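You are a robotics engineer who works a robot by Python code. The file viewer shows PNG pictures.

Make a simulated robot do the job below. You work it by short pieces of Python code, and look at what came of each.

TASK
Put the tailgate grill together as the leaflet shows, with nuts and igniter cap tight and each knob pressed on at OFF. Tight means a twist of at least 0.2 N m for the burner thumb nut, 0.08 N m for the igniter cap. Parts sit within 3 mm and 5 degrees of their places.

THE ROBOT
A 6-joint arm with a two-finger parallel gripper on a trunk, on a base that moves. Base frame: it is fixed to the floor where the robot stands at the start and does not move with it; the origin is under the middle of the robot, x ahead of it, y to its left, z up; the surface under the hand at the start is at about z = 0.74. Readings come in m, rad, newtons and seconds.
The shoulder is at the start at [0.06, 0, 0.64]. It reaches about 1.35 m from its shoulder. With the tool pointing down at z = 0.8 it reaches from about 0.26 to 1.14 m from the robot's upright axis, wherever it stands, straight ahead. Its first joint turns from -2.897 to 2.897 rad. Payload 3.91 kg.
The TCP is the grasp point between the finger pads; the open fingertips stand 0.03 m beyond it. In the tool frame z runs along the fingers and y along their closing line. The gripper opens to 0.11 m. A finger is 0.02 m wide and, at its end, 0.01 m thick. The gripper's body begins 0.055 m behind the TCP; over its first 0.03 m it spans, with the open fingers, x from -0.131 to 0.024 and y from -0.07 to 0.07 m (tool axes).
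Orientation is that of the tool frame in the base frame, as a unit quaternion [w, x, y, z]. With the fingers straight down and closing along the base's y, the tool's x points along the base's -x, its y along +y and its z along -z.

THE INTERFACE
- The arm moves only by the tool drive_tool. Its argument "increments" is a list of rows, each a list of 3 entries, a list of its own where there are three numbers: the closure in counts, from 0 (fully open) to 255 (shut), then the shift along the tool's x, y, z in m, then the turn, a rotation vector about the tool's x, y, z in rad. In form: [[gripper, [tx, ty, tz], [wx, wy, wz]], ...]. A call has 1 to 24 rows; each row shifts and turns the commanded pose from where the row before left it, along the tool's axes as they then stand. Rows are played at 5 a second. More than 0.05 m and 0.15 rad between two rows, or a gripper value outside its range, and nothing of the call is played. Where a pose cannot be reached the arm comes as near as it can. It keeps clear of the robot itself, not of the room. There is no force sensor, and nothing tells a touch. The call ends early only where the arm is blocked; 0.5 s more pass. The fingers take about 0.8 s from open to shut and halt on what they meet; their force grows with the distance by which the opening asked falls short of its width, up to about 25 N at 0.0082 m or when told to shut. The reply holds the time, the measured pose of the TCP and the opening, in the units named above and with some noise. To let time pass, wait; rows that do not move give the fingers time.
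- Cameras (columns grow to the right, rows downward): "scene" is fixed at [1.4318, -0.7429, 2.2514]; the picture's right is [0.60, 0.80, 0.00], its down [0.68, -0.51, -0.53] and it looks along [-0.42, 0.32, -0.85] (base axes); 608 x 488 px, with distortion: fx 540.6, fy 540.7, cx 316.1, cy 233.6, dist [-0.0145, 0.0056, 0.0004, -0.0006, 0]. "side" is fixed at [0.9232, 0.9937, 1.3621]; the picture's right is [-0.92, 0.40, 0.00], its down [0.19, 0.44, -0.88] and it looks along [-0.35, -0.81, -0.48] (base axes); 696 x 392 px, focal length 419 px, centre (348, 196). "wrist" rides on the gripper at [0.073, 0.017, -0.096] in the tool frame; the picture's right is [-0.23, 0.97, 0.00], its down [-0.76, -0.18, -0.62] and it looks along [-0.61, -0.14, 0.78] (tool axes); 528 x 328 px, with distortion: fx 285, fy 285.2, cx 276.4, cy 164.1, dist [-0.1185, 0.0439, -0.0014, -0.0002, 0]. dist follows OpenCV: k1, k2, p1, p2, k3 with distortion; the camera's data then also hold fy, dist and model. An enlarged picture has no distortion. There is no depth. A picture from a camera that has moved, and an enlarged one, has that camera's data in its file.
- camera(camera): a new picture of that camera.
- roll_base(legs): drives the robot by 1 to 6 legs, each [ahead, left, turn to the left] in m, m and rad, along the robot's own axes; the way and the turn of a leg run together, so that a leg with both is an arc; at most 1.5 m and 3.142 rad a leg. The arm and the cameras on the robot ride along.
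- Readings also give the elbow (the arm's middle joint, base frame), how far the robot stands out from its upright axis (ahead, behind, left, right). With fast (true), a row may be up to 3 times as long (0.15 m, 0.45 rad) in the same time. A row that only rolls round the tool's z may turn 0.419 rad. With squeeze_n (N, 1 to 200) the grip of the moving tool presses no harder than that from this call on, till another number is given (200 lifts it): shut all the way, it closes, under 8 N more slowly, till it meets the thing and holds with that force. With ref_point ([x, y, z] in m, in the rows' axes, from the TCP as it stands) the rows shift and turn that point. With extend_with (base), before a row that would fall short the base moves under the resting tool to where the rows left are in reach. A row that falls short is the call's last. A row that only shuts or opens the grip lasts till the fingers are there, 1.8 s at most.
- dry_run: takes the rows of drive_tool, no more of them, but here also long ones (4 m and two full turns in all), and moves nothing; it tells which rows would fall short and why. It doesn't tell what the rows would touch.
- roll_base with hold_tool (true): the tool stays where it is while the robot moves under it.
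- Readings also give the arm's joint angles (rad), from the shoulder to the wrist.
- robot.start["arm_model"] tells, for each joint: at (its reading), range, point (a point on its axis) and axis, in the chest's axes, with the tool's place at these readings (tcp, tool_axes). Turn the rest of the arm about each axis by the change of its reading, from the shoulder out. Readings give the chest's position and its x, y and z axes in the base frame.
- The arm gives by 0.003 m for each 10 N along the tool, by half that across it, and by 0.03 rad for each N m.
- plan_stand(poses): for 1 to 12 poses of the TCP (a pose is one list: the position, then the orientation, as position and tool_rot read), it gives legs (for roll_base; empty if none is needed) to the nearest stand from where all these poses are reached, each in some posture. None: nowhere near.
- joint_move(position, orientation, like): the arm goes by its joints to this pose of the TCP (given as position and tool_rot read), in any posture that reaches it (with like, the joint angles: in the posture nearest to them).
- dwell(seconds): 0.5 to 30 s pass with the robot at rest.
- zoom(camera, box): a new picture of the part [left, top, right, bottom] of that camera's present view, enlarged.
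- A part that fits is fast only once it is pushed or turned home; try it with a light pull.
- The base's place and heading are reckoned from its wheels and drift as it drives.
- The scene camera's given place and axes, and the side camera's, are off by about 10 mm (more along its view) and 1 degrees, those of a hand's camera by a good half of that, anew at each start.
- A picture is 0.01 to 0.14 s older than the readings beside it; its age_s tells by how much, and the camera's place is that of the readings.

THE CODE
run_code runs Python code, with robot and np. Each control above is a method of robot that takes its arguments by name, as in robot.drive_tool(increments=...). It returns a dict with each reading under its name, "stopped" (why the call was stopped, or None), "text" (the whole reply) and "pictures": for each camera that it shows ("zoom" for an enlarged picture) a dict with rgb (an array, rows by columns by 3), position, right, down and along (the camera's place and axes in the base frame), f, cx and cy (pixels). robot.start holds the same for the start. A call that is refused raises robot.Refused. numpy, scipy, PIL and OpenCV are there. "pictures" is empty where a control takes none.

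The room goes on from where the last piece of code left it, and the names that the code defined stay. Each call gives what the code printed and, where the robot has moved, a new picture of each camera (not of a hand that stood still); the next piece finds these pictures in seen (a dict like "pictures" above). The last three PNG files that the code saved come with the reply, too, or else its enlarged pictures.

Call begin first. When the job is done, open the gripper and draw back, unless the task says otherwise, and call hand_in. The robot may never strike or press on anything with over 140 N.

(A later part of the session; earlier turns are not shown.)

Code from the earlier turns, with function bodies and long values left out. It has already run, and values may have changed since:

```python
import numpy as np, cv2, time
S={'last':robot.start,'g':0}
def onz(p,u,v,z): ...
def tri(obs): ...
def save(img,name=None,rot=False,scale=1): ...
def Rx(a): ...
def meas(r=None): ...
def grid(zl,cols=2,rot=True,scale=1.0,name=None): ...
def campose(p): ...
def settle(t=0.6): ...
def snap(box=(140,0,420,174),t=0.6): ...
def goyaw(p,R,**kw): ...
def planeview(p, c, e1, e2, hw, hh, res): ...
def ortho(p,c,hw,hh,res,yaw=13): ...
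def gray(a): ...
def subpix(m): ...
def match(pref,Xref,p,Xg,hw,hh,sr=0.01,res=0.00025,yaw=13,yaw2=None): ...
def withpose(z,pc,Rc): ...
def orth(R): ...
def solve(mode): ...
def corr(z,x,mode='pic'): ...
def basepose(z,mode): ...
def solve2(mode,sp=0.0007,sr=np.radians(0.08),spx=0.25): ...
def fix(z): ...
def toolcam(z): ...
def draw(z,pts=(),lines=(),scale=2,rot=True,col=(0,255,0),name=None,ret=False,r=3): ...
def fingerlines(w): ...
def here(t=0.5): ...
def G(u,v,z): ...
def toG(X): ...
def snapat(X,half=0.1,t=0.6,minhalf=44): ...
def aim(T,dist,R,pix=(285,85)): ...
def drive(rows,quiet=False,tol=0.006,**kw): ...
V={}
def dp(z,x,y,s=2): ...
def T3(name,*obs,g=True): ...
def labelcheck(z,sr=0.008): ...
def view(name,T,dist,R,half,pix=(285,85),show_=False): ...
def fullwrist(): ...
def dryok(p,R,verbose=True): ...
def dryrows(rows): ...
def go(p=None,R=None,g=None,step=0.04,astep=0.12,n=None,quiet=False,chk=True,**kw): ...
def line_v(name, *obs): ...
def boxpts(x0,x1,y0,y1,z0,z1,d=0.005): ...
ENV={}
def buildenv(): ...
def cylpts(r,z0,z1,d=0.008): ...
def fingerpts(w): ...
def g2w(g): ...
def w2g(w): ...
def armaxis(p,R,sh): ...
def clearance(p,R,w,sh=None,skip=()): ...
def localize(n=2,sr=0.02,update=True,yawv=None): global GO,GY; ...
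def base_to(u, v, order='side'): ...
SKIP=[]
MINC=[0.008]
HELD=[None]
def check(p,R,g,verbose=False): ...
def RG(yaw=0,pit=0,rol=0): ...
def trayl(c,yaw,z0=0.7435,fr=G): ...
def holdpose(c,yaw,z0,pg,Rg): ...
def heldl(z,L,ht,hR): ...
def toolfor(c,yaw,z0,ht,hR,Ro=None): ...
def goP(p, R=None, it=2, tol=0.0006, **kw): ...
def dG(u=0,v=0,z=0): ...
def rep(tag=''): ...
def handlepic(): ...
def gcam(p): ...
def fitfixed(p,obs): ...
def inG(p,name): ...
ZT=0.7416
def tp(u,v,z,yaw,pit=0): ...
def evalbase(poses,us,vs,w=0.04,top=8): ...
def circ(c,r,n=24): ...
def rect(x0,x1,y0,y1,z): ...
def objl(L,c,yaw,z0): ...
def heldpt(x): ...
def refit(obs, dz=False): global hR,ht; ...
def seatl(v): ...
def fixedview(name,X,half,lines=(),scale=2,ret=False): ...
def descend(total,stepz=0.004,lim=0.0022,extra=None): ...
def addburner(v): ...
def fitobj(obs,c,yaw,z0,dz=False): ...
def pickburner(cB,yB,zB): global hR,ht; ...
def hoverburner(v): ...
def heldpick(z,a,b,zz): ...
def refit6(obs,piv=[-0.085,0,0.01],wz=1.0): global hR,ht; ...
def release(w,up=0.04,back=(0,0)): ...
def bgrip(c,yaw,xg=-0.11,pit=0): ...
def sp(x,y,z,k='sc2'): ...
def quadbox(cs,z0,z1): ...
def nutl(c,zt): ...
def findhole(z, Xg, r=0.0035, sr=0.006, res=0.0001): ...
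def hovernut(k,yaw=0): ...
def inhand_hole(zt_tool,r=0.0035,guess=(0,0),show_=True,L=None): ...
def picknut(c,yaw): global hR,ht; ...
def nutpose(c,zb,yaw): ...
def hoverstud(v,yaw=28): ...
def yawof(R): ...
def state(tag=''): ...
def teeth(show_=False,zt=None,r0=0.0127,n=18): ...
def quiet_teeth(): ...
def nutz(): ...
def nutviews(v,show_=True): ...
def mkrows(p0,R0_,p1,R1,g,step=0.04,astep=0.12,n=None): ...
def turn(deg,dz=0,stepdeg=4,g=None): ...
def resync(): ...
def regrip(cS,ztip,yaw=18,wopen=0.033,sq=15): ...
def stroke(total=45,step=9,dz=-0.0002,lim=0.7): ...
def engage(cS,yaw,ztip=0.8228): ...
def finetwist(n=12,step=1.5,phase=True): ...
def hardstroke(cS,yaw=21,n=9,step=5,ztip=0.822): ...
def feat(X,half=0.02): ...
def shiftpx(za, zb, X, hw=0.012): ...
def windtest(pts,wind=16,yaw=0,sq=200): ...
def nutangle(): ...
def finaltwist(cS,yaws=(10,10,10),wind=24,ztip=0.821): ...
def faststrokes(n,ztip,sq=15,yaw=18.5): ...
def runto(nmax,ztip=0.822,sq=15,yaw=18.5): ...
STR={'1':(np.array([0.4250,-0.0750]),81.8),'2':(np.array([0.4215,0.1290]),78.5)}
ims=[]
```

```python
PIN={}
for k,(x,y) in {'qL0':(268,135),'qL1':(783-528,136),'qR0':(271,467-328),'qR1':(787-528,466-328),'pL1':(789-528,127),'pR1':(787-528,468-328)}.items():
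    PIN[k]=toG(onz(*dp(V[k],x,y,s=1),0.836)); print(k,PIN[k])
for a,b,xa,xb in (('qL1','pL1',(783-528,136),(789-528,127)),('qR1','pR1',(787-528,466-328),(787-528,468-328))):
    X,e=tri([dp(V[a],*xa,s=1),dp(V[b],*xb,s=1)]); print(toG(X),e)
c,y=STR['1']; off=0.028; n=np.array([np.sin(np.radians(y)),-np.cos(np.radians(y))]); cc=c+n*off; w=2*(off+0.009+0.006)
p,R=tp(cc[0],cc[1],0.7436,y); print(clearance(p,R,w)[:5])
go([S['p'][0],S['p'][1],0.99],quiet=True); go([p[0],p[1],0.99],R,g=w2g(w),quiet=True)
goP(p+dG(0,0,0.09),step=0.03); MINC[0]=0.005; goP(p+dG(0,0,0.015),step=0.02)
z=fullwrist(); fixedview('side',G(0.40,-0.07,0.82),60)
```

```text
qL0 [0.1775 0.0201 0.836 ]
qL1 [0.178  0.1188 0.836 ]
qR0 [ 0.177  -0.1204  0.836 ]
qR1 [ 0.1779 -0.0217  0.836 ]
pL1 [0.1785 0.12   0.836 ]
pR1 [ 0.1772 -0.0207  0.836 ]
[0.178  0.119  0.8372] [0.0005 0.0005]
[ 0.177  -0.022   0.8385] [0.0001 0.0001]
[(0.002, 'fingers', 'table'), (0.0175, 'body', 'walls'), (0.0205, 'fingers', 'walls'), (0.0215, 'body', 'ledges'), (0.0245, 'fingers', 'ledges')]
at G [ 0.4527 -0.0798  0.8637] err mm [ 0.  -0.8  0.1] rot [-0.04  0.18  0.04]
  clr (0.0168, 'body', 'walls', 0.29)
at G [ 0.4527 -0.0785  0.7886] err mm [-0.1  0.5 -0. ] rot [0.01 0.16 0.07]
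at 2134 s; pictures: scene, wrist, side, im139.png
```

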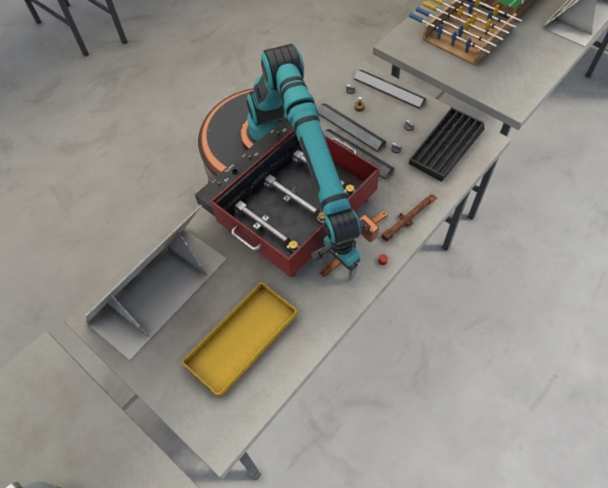

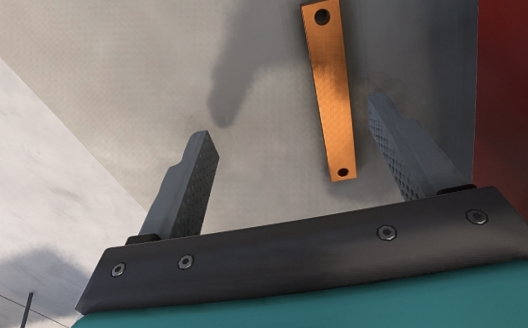

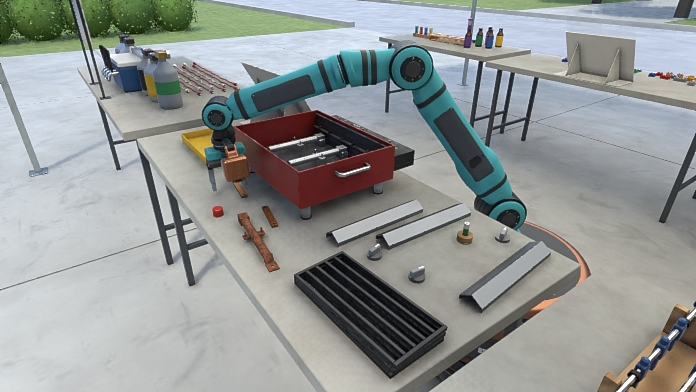

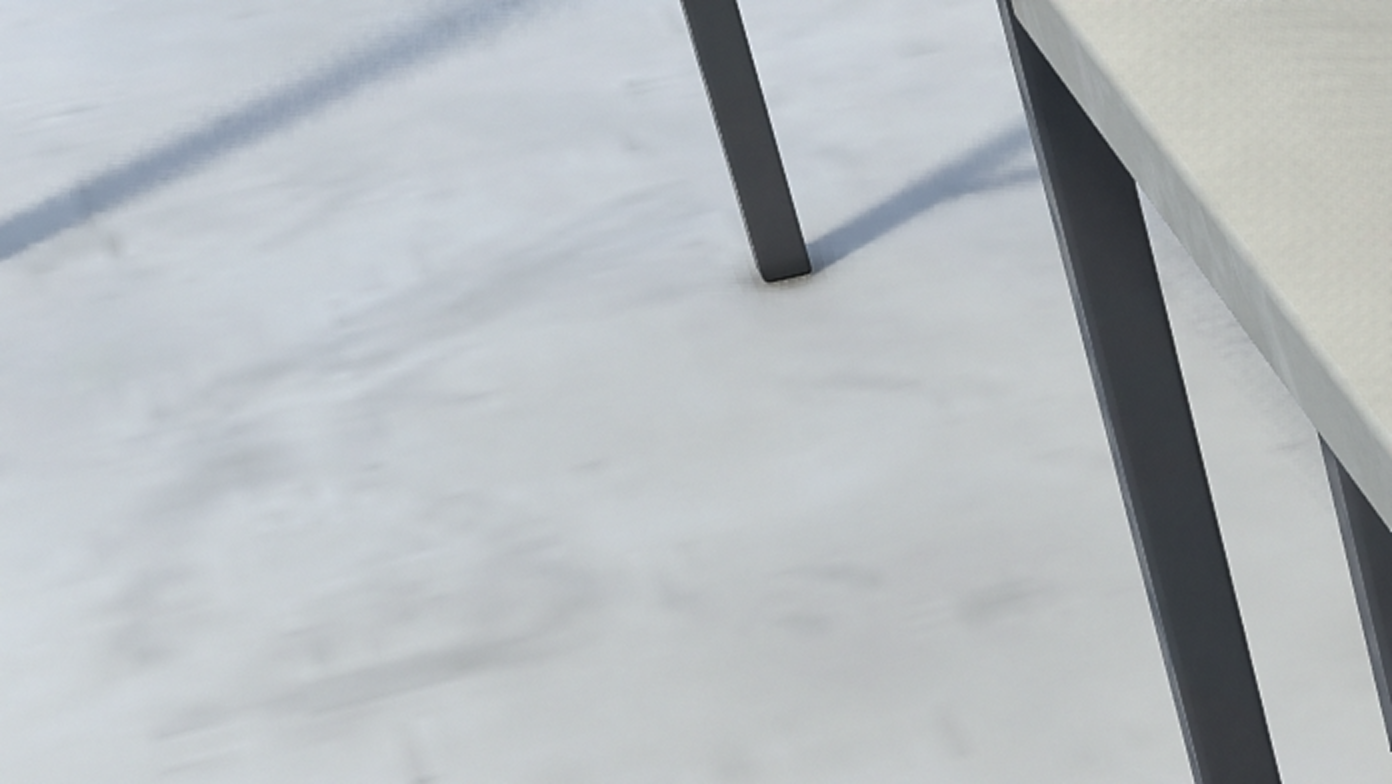

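```python
SKIP[:]=[('fingers','table')]
goP(p+dG(0,0,0.004),step=0.006,it=1); goP(p,step=0.002,it=2)
fixedview('side',np.array([0.40,-0.07,0.84]),60)
def closeto(w,dw=0.004):
    w0=g2w(S['g']); n=max(1,int(np.ceil(abs(w0-w)/dw)))
    return drive([[int(w2g(w0+(w-w0)*i/n)),[0,0,0],[0,0,0]] for i in range(1,n+1)],quiet=True)
closeto(0.024); settle(0.5); print(S['last']['gripper_width'])
save(fullwrist(),rot=True,scale=2)
```

```text
clr (0.0172, 'body', 'walls', 0.5)
at G [ 0.4513 -0.0792  0.7772] err mm [-1.4 -0.2 -0.4] rot [-0.05  0.14  0.06]
  clr (0.0175, 'body', 'walls', 1.0)
at G [ 0.4527 -0.0795  0.7742] err mm [ 0.  -0.5  0.6] rot [-0.06  0.15  0.04]
0.0239
at 2145 s; pictures: scene, wrist, side, im140.png, im141.png
```

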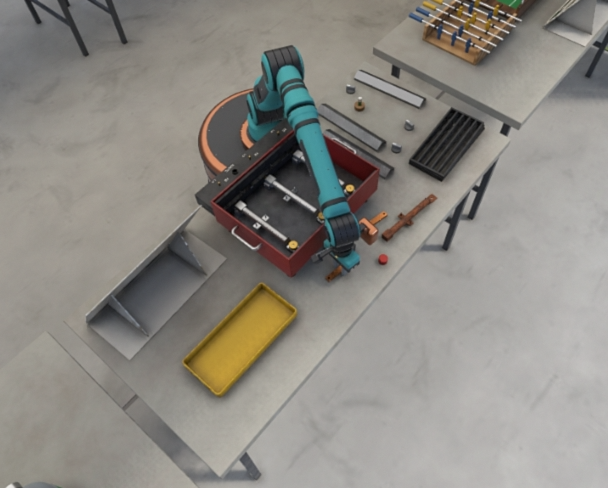

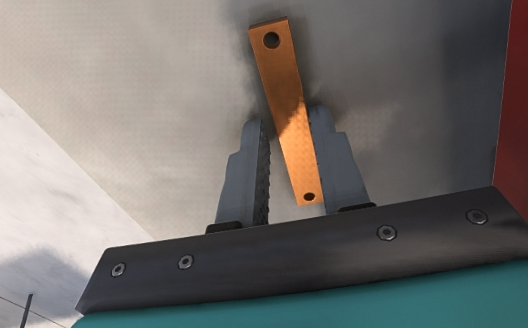

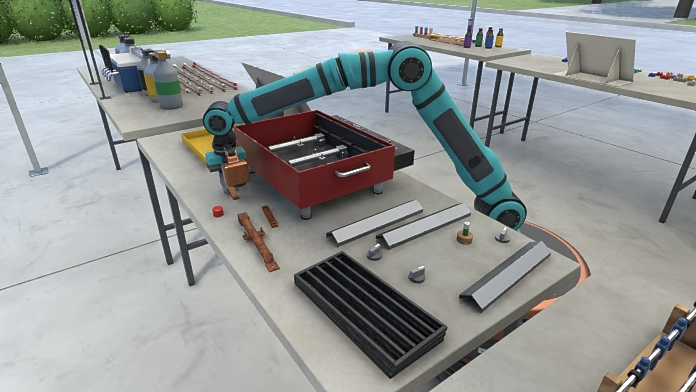

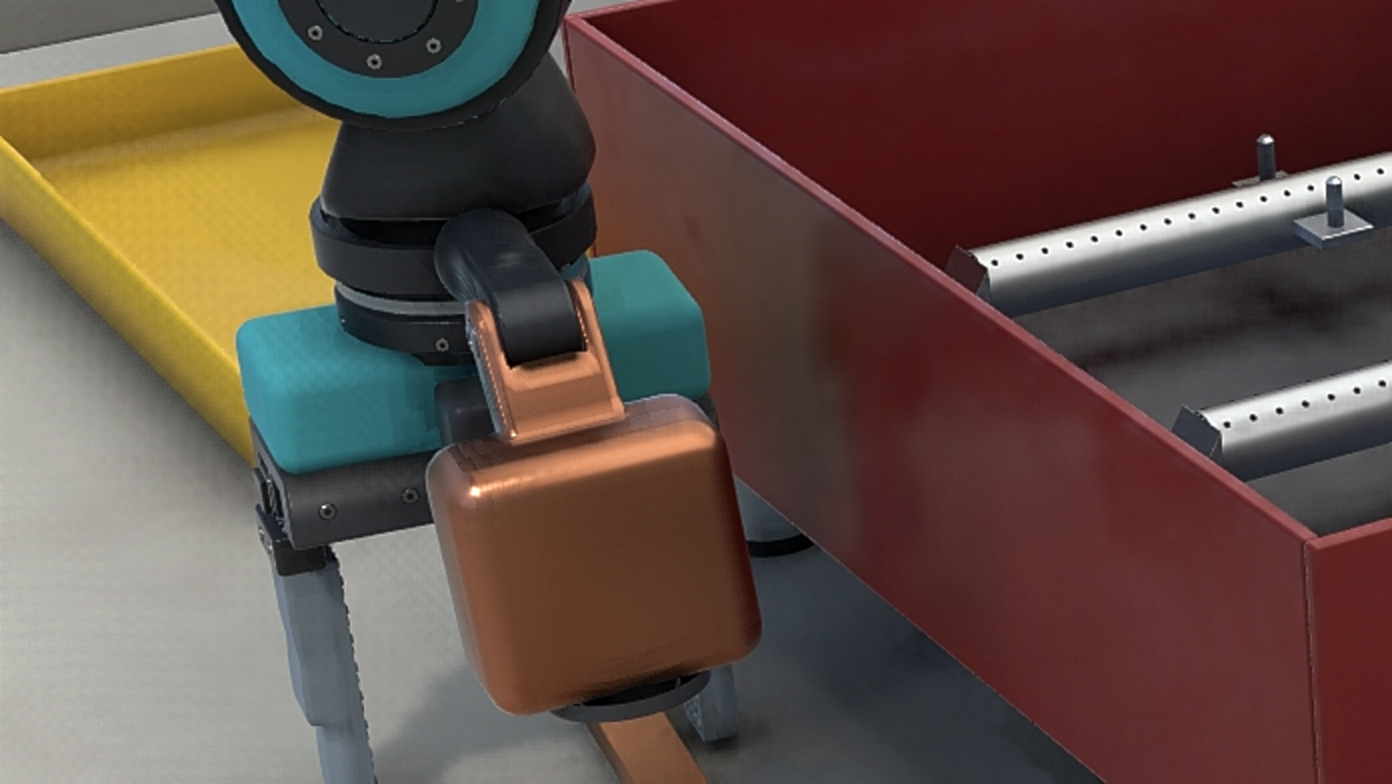

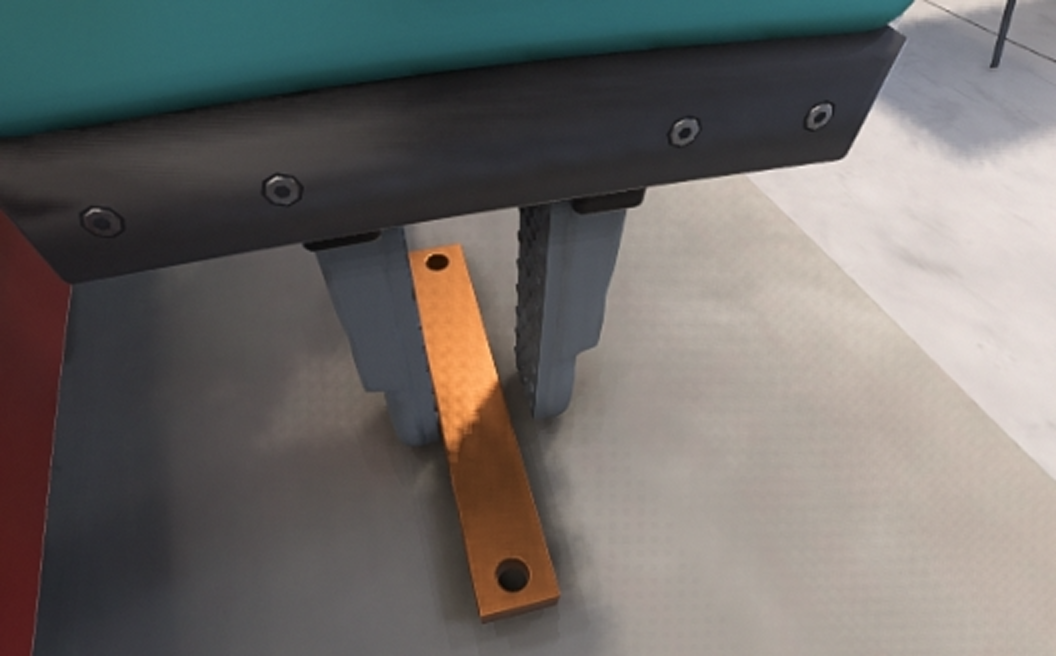

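```python
go(S['p']+dG(0,0,-0.0013),quiet=True,chk=False); state()
go(g=255,squeeze_n=15,quiet=True,chk=False); pg,Rg=rep('gripped')
def stripholes(zt,show_=True):
    out=[];ims=[]
    for gx in (0.049,-0.049):
        p,R=meas(); z=snapat(p+R@np.array([gx,0.0005,zt[0 if gx>0 else 1]]),0.02,t=0); tcm=toolcam(z); res=0.0001; sr=0.005; r=0.0036
        im,X=planeview(tcm,[gx,0.0005,zt[0 if gx>0 else 1]],[1,0,0],[0,1,0],r+sr+0.002,r+sr+0.002,res); g=im[...,0].astype(np.float32)
        n=int((r+0.0015)/res); yy,xx=np.mgrid[-n:n+1,-n:n+1]; t=(np.hypot(xx,yy)*res>r).astype(np.float32)
        m=cv2.matchTemplate(g,t,cv2.TM_CCOEFF_NORMED); x,y,sc=subpix(m); Xm=X[0,0]+np.array([(x+n)*res,(y+n)*res,0]); out.append(Xm)
        print('hole',(Xm*1000).round(2),round(sc,2)); ims.append(draw(tcm,lines=[circ(Xm,r)],scale=1,ret=True))
    print('spacing %.4f'%np.linalg.norm(out[0]-out[1]))
    if show_: save(np.hstack(ims))
    return out
def planez(pg,Rg,zw):
    return [(zw-pg[2]-Rg[2,0]*gx)/Rg[2,2] for gx in (0.049,-0.049)]
zt=planez(pg,Rg,0.7476); print(zt)
H0=stripholes(zt)
go(S['p']+dG(0,0,0.01),step=0.005,quiet=True); go(S['p']+dG(0.005,0,0.05),step=0.025,quiet=True); settle()
H1=stripholes(zt); print(S['last']['gripper_width'])
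```

```text
yaw 81.9 tip [ 0.4528 -0.0795  0.7438] lag [ 0.3 -0.6  0.6] rot [-0.07 -0.04  0.07] w 0.0239 j7 -1.965
gripped G [ 0.4528 -0.0797  0.7737] lag mm [ 0.3 -0.8  0.5] rot [0.03 0.02 0.07] w 0.0171
[np.float64(0.026059462709034545), np.float64(0.026133742165133096)]
hole [48.67  0.03 26.06] 0.88
hole [-51.43   0.03  26.13] 0.91
spacing 0.1001
  clr (0.0173, 'body', 'walls', 1.0)
  clr (0.0183, 'body', 'walls', 0.2)
hole [53.56 -5.   26.06] 0.4
hole [-51.43   0.06  26.13] 0.91
spacing 0.1051
0.0171
at 2150 s; pictures: scene, wrist, side, im142.png, im143.png
```

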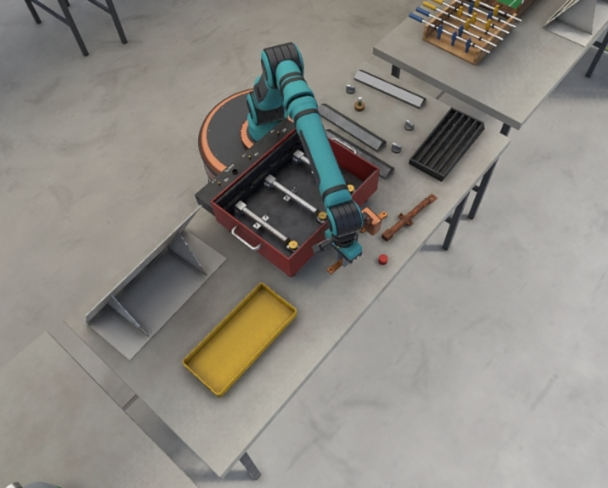

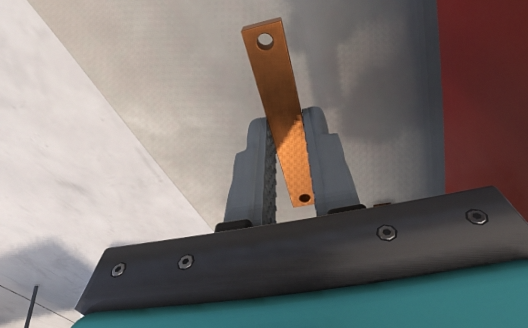

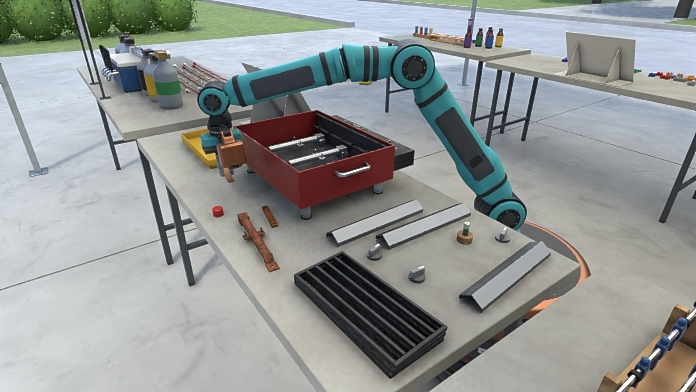

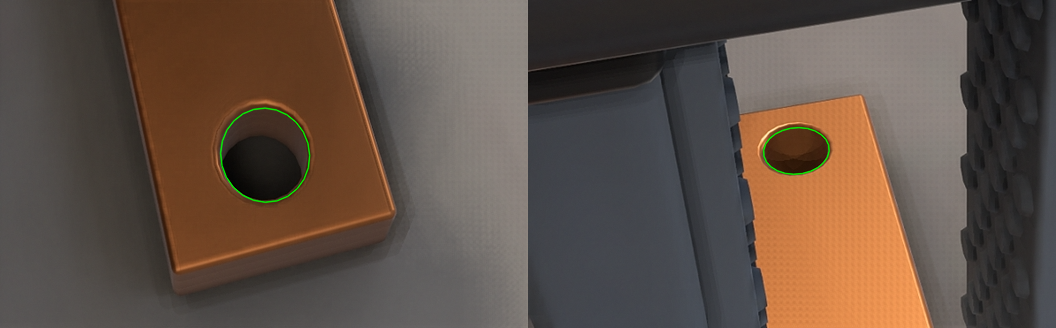

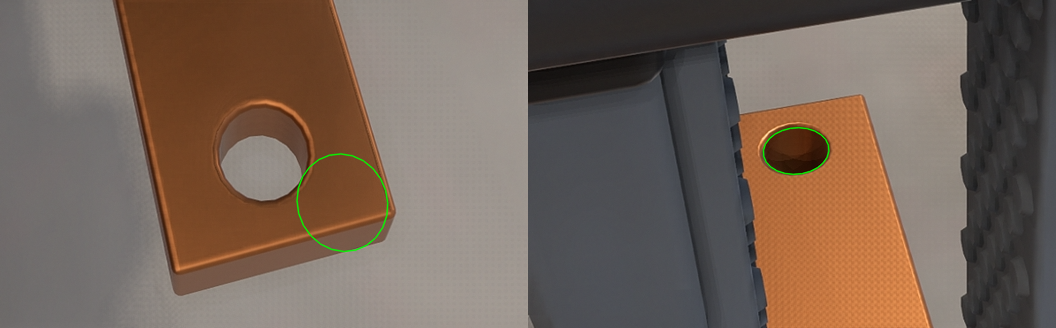

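```python
ht=np.array([-0.0005,0.0002,0.0321]); SKIP[:]=[]
HELD[0]=boxpts(-0.056,0.055,-0.009,0.009,0.026,0.032,0.004)
def strippose(c,yaw,zb):
    R=RG(yaw); return G(c[0],c[1],zb)-R@ht,R
cP=np.array([0.1773,-0.0708]); yP=89.7
go([S['p'][0],S['p'][1],0.99],step=0.03,quiet=True)
p,R=strippose(cP,yP,0.955); go(p,R,quiet=True,step=0.03)
p,R=strippose(cP,yP,0.86); go(p,R,quiet=True,step=0.025)
MINC[0]=0.002
goP(*strippose(cP,yP,0.8405),step=0.006,it=4)
def pinview(cP):
    ims=[]; p,R=here()
    for j,dv in enumerate((-0.049,0.049)):
        z=snapat(G(cP[0],cP[1]+dv,0.84),0.015,t=0); V['h%d'%j]=z
        hc=p+R@(ht+np.array([-dv,0,0]))
        ims.append(draw(z,lines=[[G(*x) for x in circ([cP[0],cP[1]+dv,0.836],0.0012)],circ(hc,0.0036)],scale=1,ret=True))
    save(np.hstack(ims),scale=1.4)
pinview(cP); fixedview('side',np.array([0.177,-0.07,0.84]),60)
```

```text
clr (0.0046, 'held', 'burner0', 1.0)
at G [ 0.1773 -0.0722  0.8739] err mm [-0.2 -0.9  1.3] rot [-0.24  0.11  0.01]
at 2162 s; pictures: scene, wrist, side, im144.png, im145.png
```

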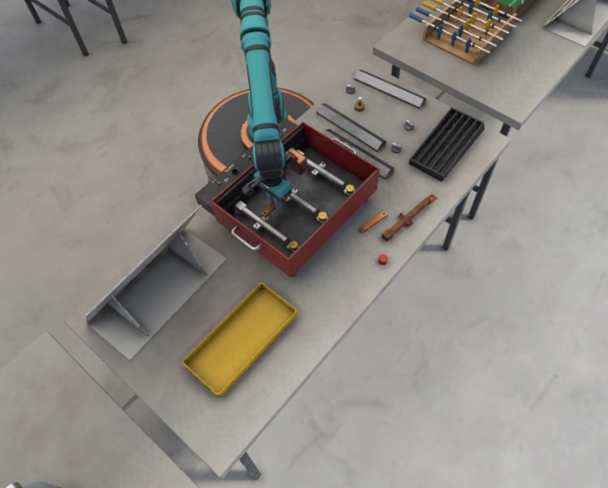

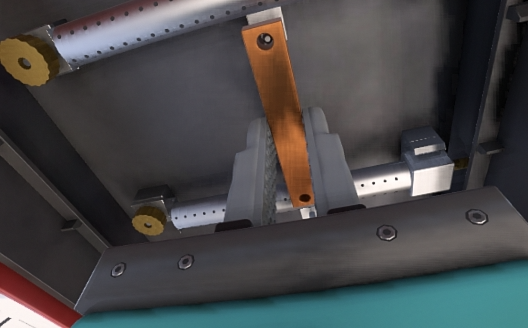

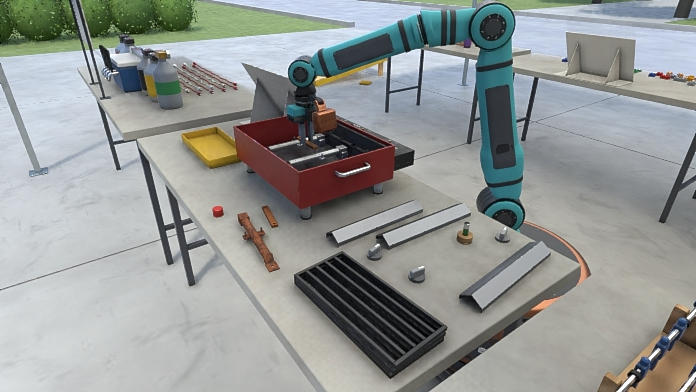

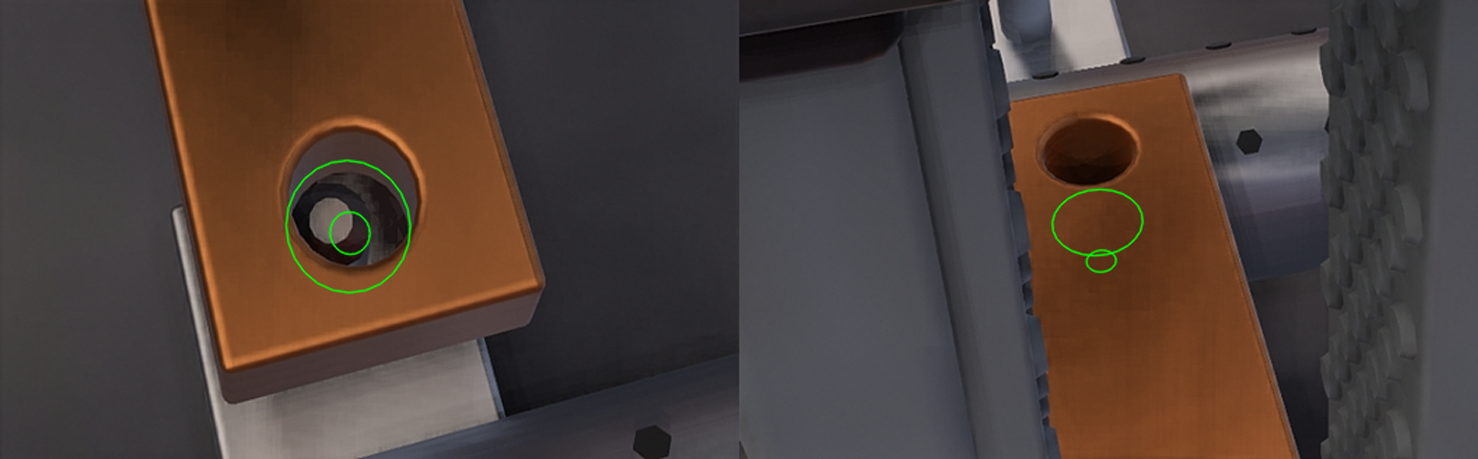

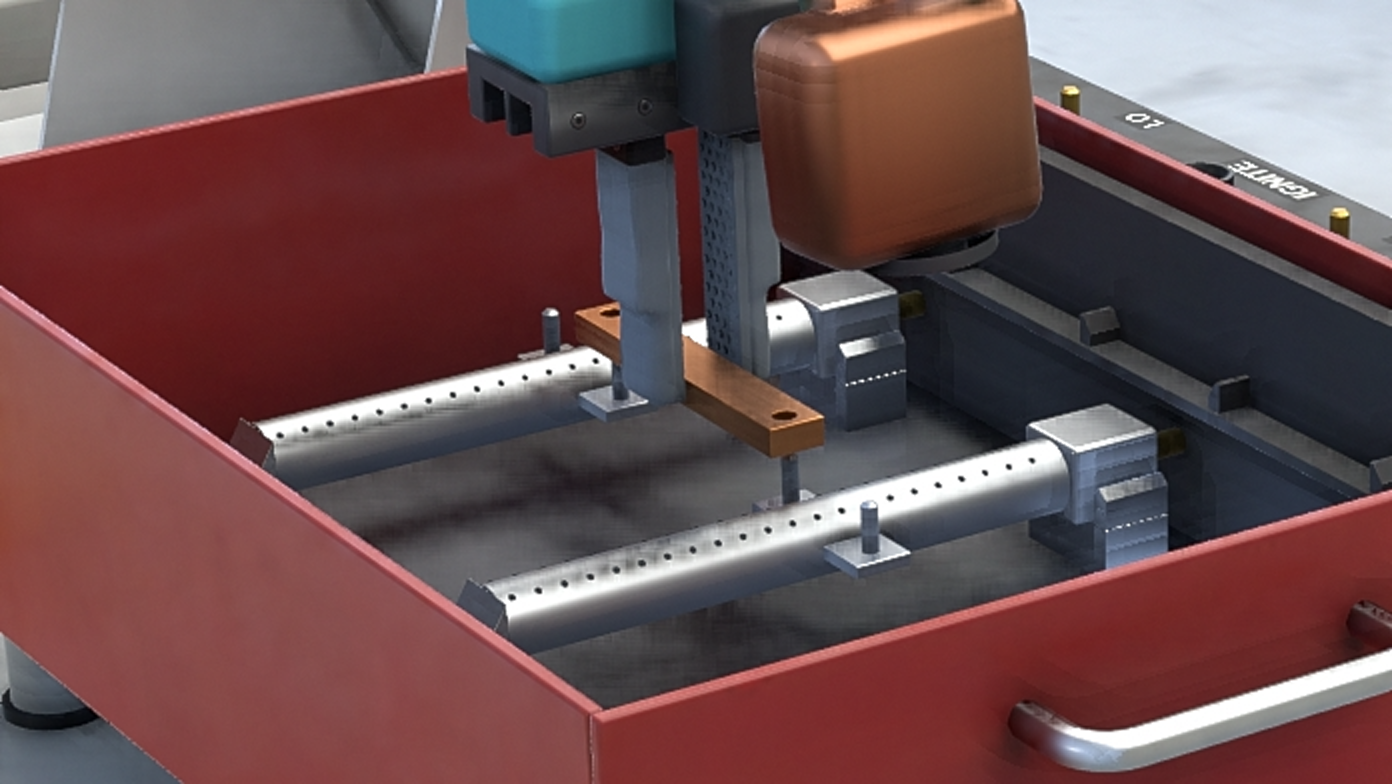

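```python
z=V['h0']; pin=toG(onz(*dp(z,331/1.4,220/1.4,s=1),0.836)); hole=toG(z['TP']+z['TR']@(ht+np.array([0.049,0,0]))) if 'TP' in z else None
print(pin,hole,(pin-hole)*1000)
d=(pin-hole)[:2]
p,R=here(); go(S['p']+dG(d[0]*0.8,d[1]*0.8,-0.002),quiet=True,chk=False); state()
pinview(cP); print(toG(heldpt([0,0,0]) if False else here()[0]+S['R']@ht))
```

```text
[ 0.1764 -0.1189  0.836 ] [ 0.1768 -0.1207  0.842 ] [-0.3645  1.8774 -5.9791]
 yaw 89.8 tip [ 0.1772 -0.0706  0.8413] lag [ 0.7 -0.1 -1. ] rot [-0.24  0.19  0.1 ] w 0.0171 j7 -2.302
[ 0.1771 -0.0699  0.8392]
at 2164 s; pictures: scene, wrist, side, im146.png
```

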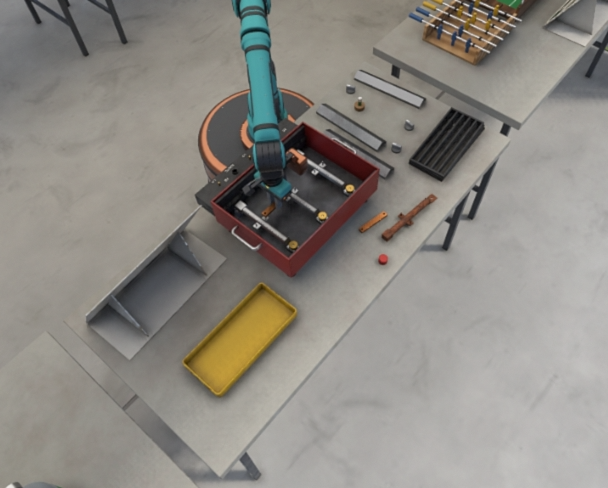

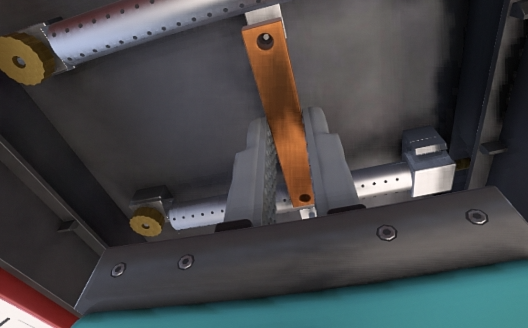

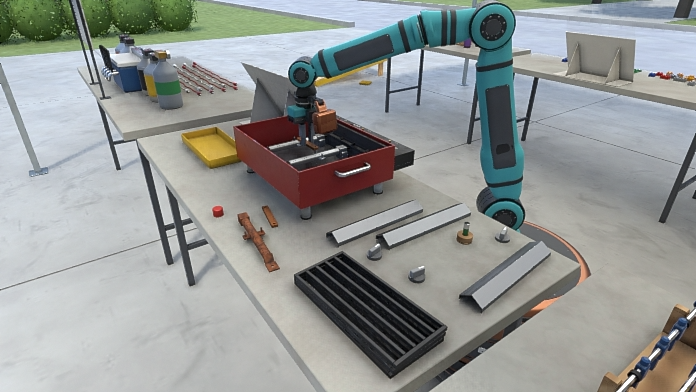

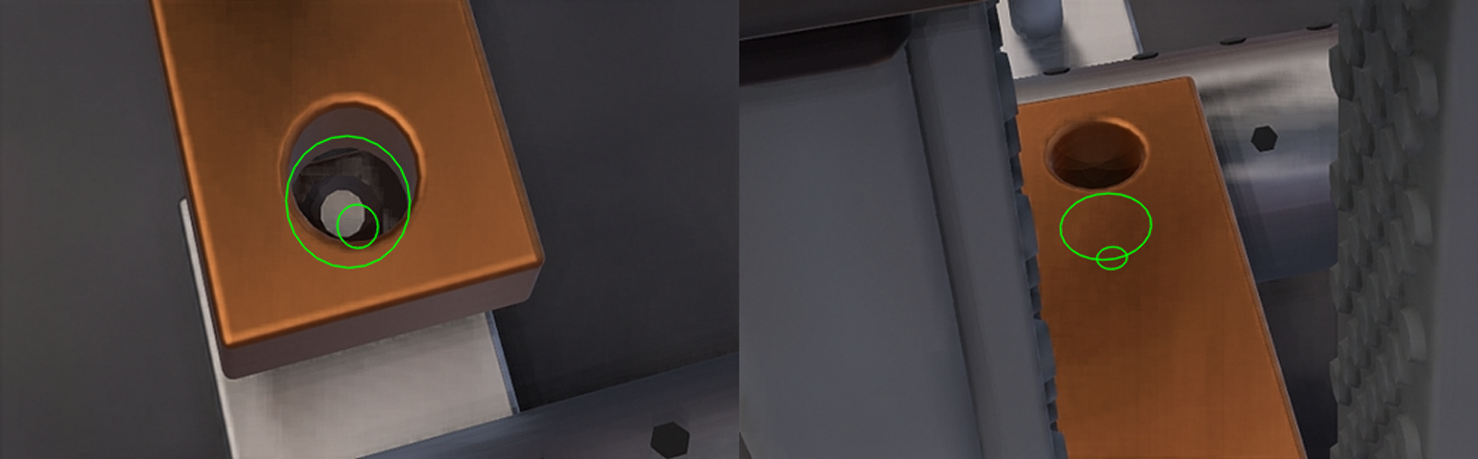

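```python
go(S['p']+dG(-0.0003,-0.0003,0),quiet=True,chk=False)
descend(0.008,0.002,lim=0.0028); pinview(cP)
```

```text
obj [ 0.1767 -0.0703  0.8374] lag [ 0.7  0.  -0.7] rot [-0.23  0.15 -0.02]
  obj [ 0.1762 -0.0705  0.8351] lag [ 0.2 -0.2 -1. ] rot [-0.21  0.16  0.04]
  obj [ 0.1755 -0.0713  0.8335] lag [-0.5 -1.  -0.7] rot [-0.22  0.19  0.09]
  obj [ 0.1758 -0.071   0.8311] lag [-0.2 -0.7 -1. ] rot [-0.27  0.18  0.01]
at 2170 s; pictures: scene, wrist, side, im147.png
```

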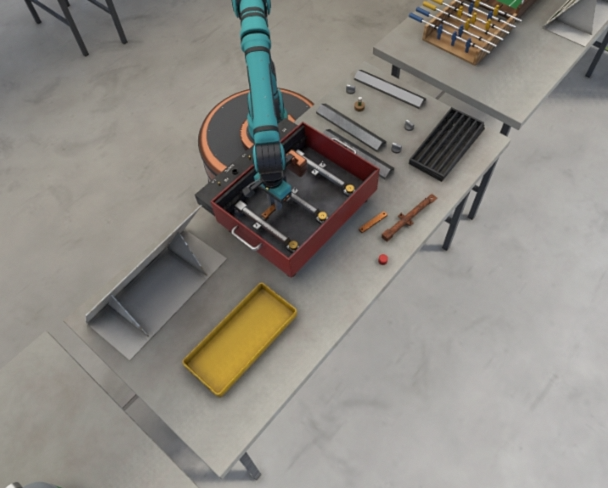

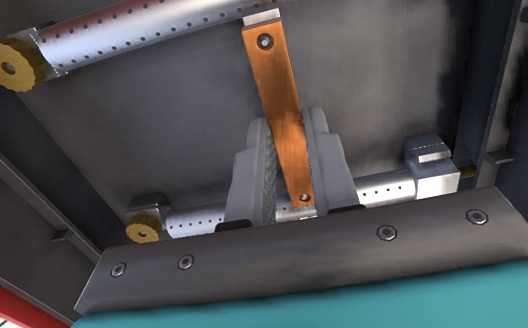

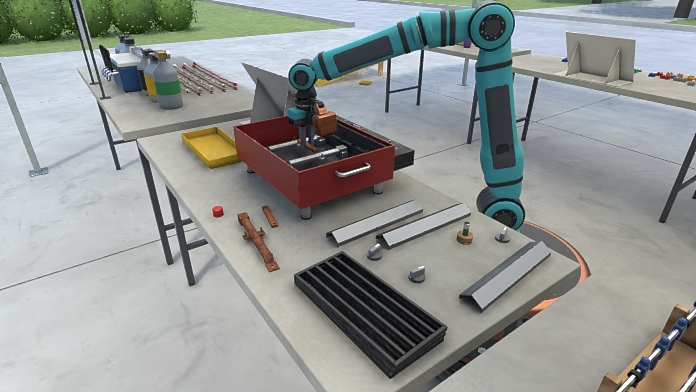

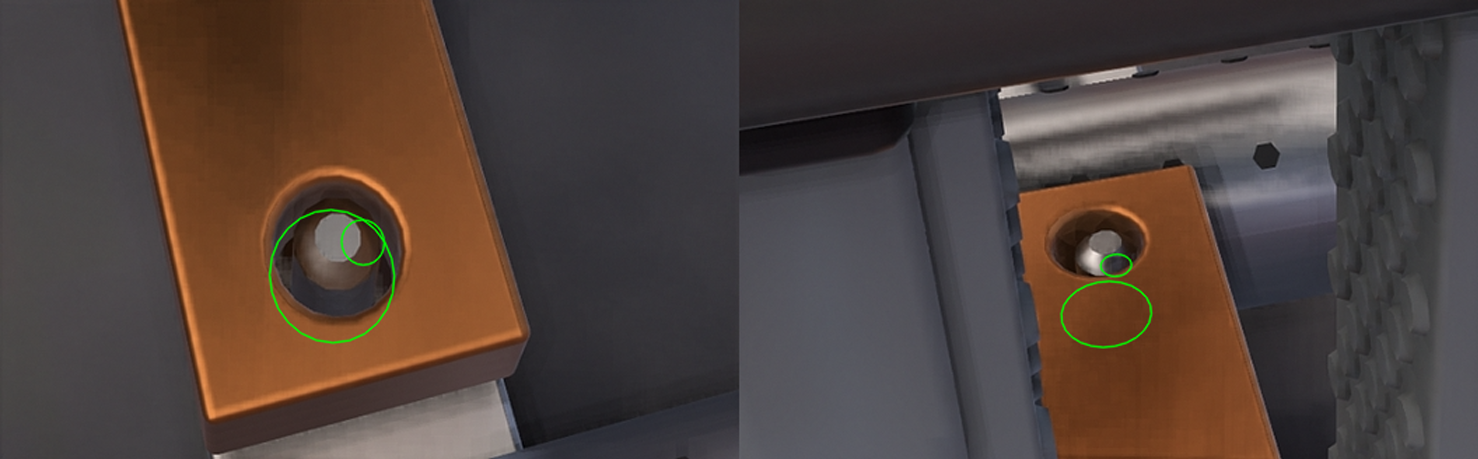

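```python
descend(0.012,0.002,lim=0.0022); pinview(cP); fixedview('side',np.array([0.177,-0.07,0.84]),60)
```

```text
obj [ 0.1762 -0.0703  0.8285] lag [ 0.2 -0.  -1.7] rot [-0.14  0.17  0.04]
  obj [ 0.1749 -0.0704  0.8265] lag [-1.2 -0.2 -1.6] rot [-0.15  0.14  0.05]
  obj [ 0.176  -0.0706  0.8257] lag [ 0.  -0.4 -0.4] rot [-0.19  0.19  0.02]
  obj [ 0.1771 -0.0715  0.8244] lag [ 1.1 -1.3  0.2] rot [-0.15  0.11  0.06]
  obj [ 0.1771 -0.0715  0.8243] lag [ 1.  -1.3  2.1] rot [-0.16  0.08  0.06]
  contact
at 2176 s; pictures: scene, wrist, side, im148.png, im149.png
```

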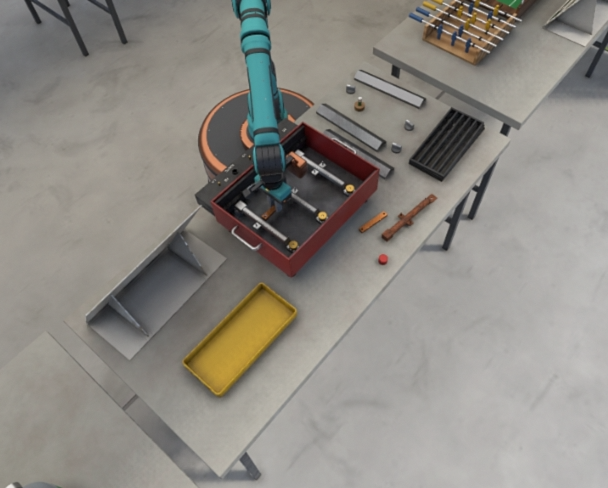

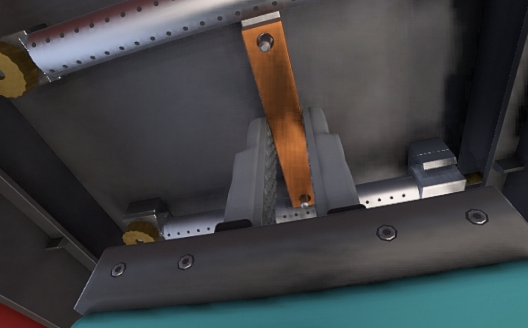

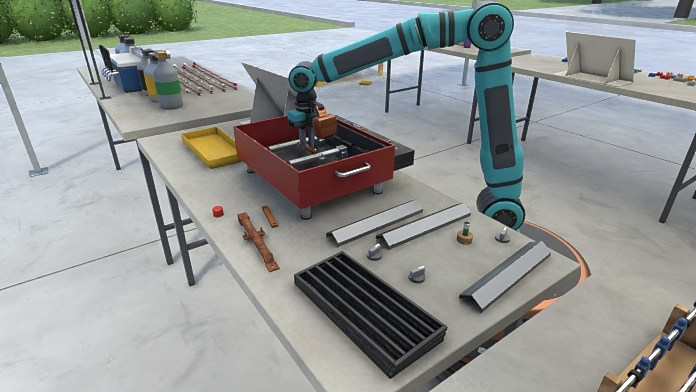

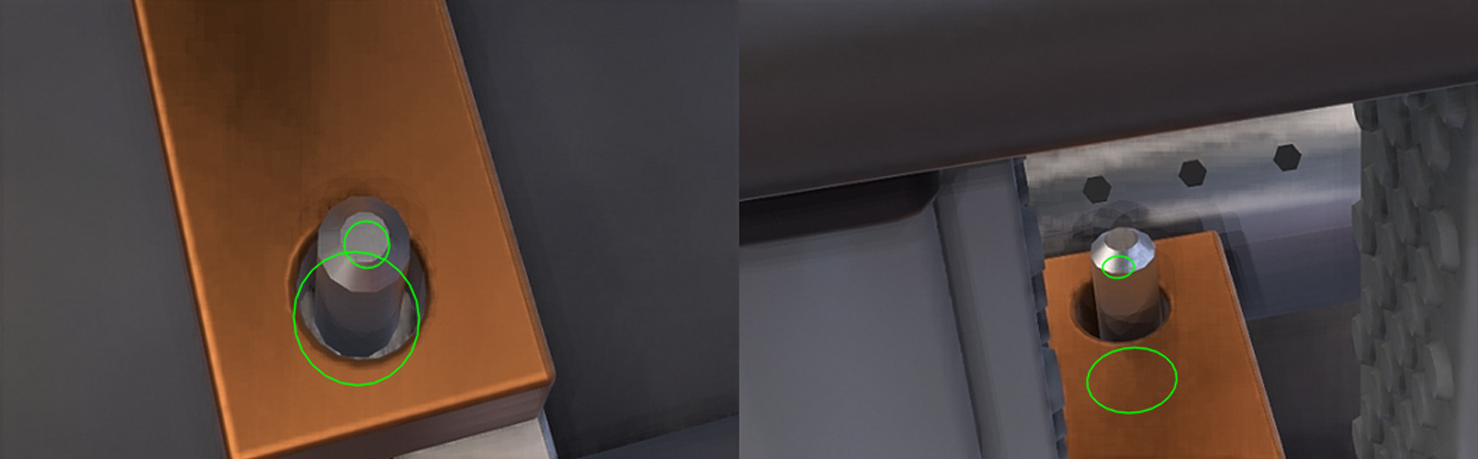

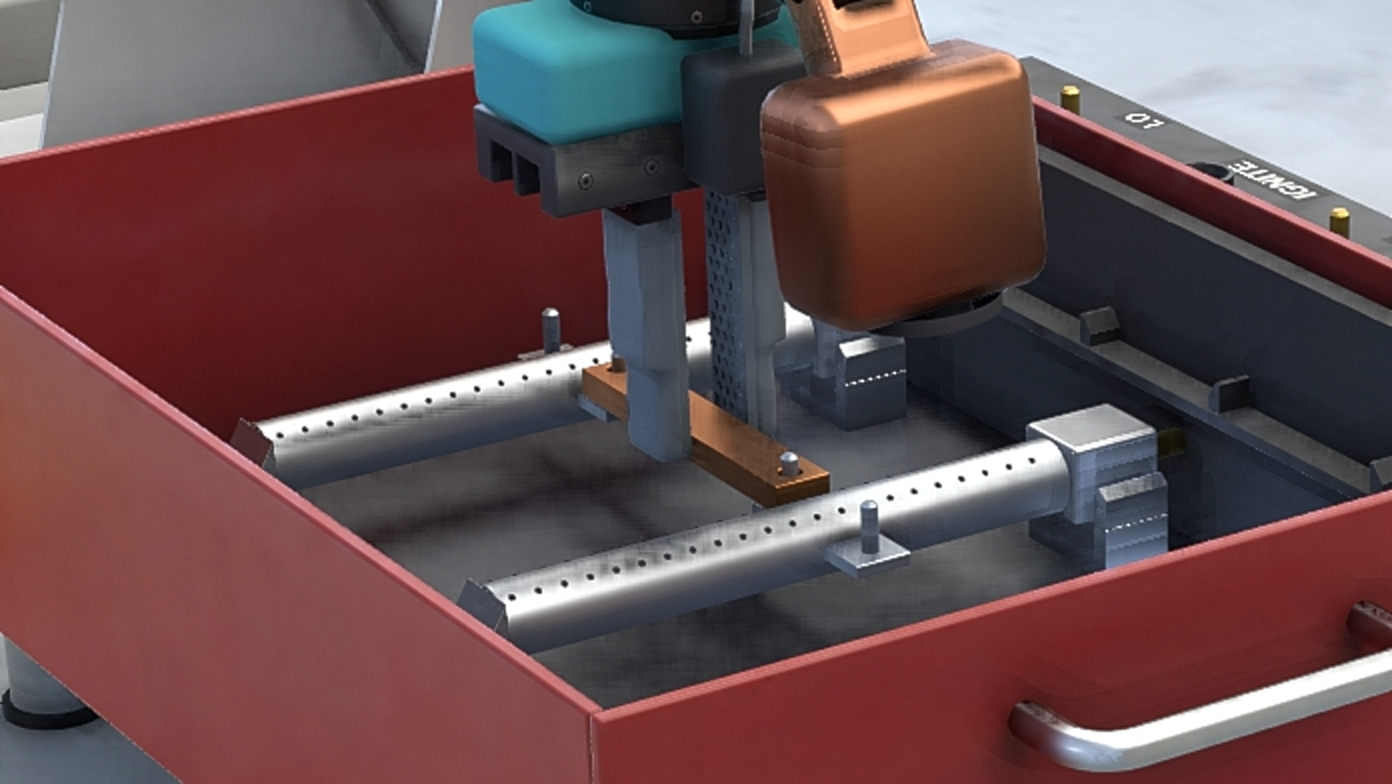

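```python
go(S['p']+dG(0,0,0.0015),quiet=True,chk=False)
release(0.034,up=0.02); 
ims=[]
for dv in (-0.049,0.049):
    z=snapat(G(cP[0],cP[1]+dv,0.83),0.02); ims.append(z)
grid(ims,scale=1.4)
go(S['p']+dG(0,0,0.10),step=0.03,quiet=True,chk=False); MINC[0]=0.005
ENV['stripR']=boxpts(0.168,0.186,-0.126,-0.015,0.822,0.831,0.003); buildenv()
fixedview('side',np.array([0.177,-0.07,0.84]),60)
```

```text
at 2182 s; pictures: scene, wrist, side, im150.png, im151.png
```

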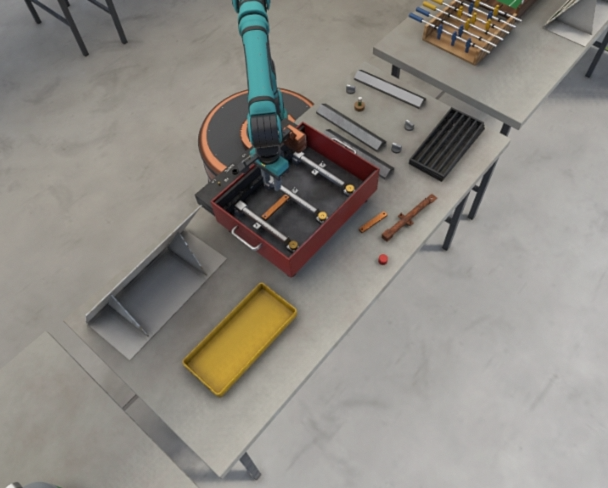

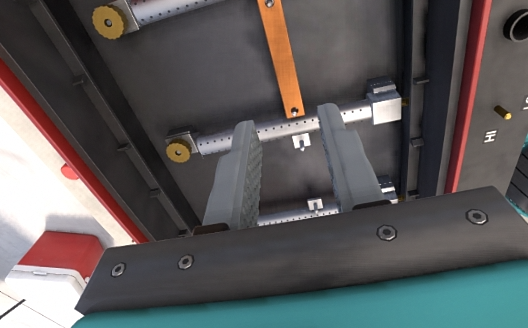

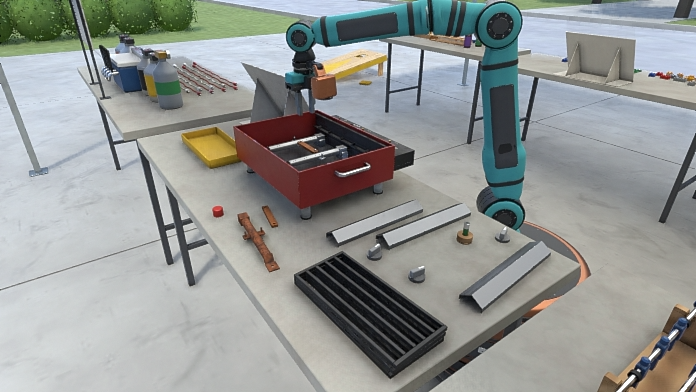

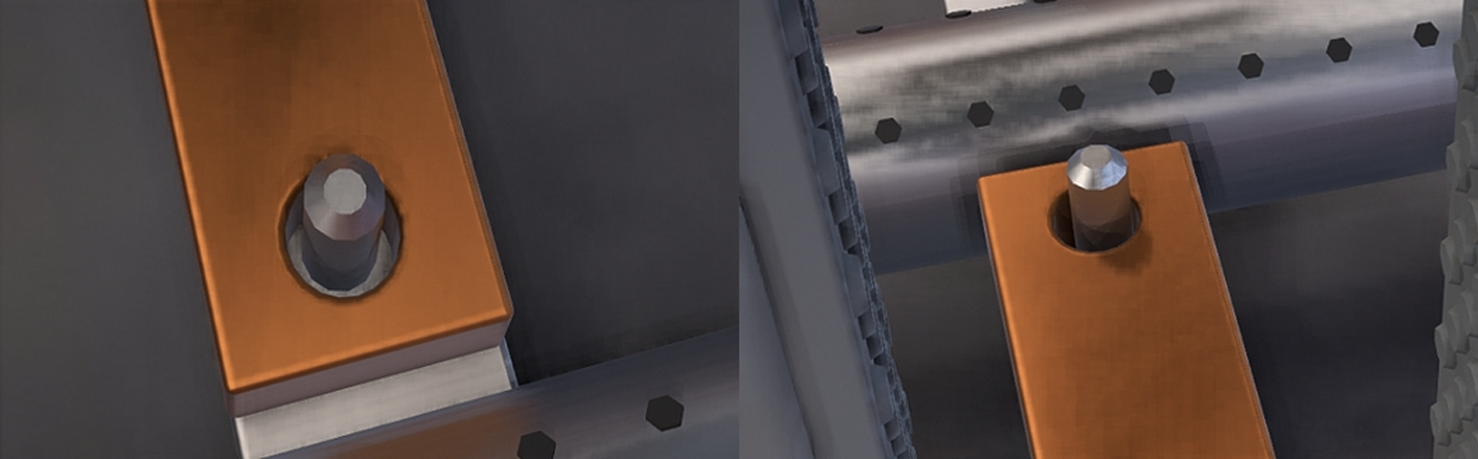

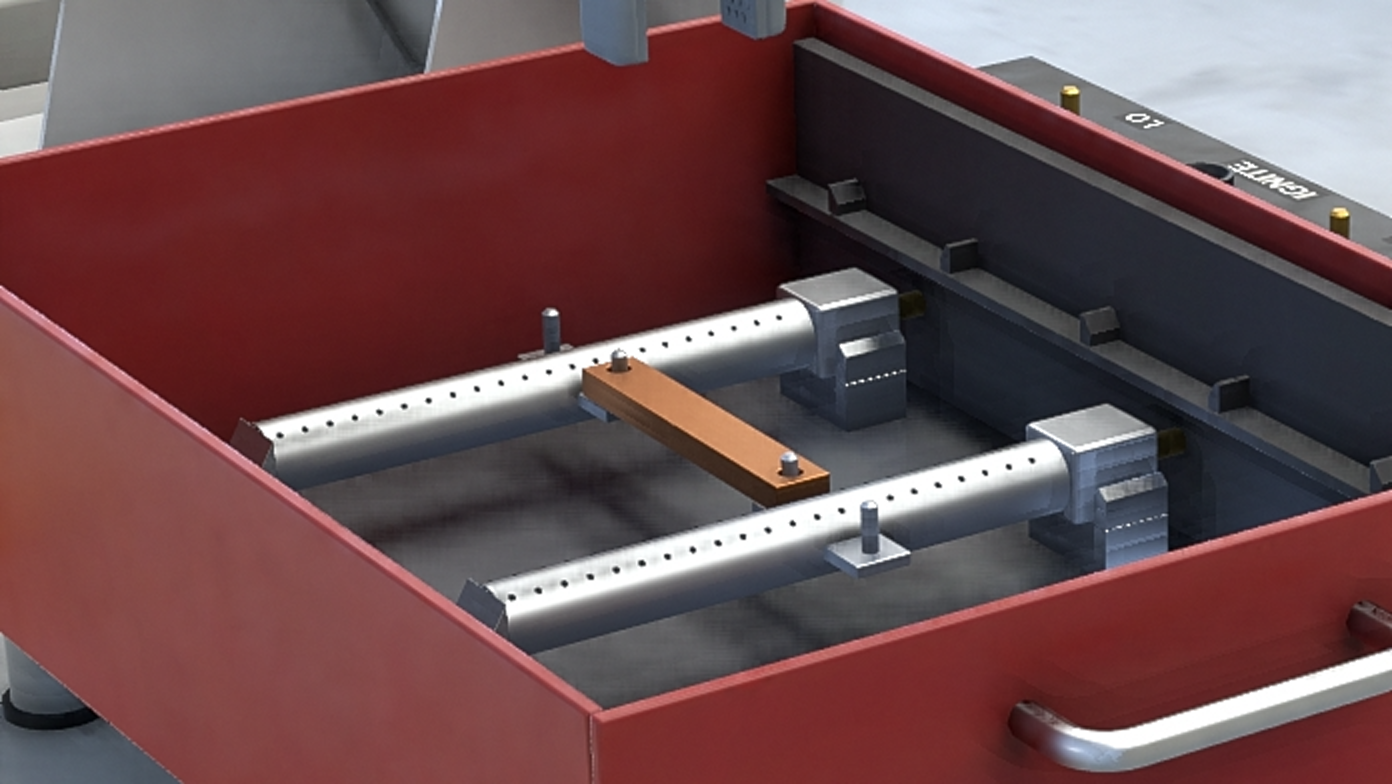

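```python
p,R=tp(0.4605,0.129,0.7445,88); print(clearance(p,R,0.11)[:5]); print(g2w(0))
go([S['p'][0],S['p'][1],0.99],quiet=True); go([p[0],p[1],0.99],R,g=0,quiet=True)
goP(p+dG(0,0,0.09),step=0.03); goP(p+dG(0,0,0.03),step=0.02); print(S['last']['gripper_width'])
z=fullwrist()
L=[[G(*x) for x in rect(0.4605-0.055-0.01,0.4605-0.055,0.119,0.139,0.7496)],[G(*x) for x in rect(0.4605+0.055,0.4605+0.065,0.119,0.139,0.76)]]
draw(z,lines=L)
```

```text
[(0.0031, 'fingers', 'table'), (0.0035, 'fingers', 'rusty'), (0.0171, 'fingers', 'walls'), (0.0211, 'fingers', 'ledges'), (0.0212, 'fingers', 'floor')]
0.1101
at G [0.4606 0.1295 0.8643] err mm [ 0.1  0.5 -0.2] rot [-0.19  0.1   0.18]
  clr (0.012, 'fingers', 'rusty', 1.0)
at G [0.46   0.1291 0.8048] err mm [-0.5  0.1  0.3] rot [-0.24  0.12  0.22]
0.11
at 2192 s; pictures: scene, wrist, side, im152.png
```

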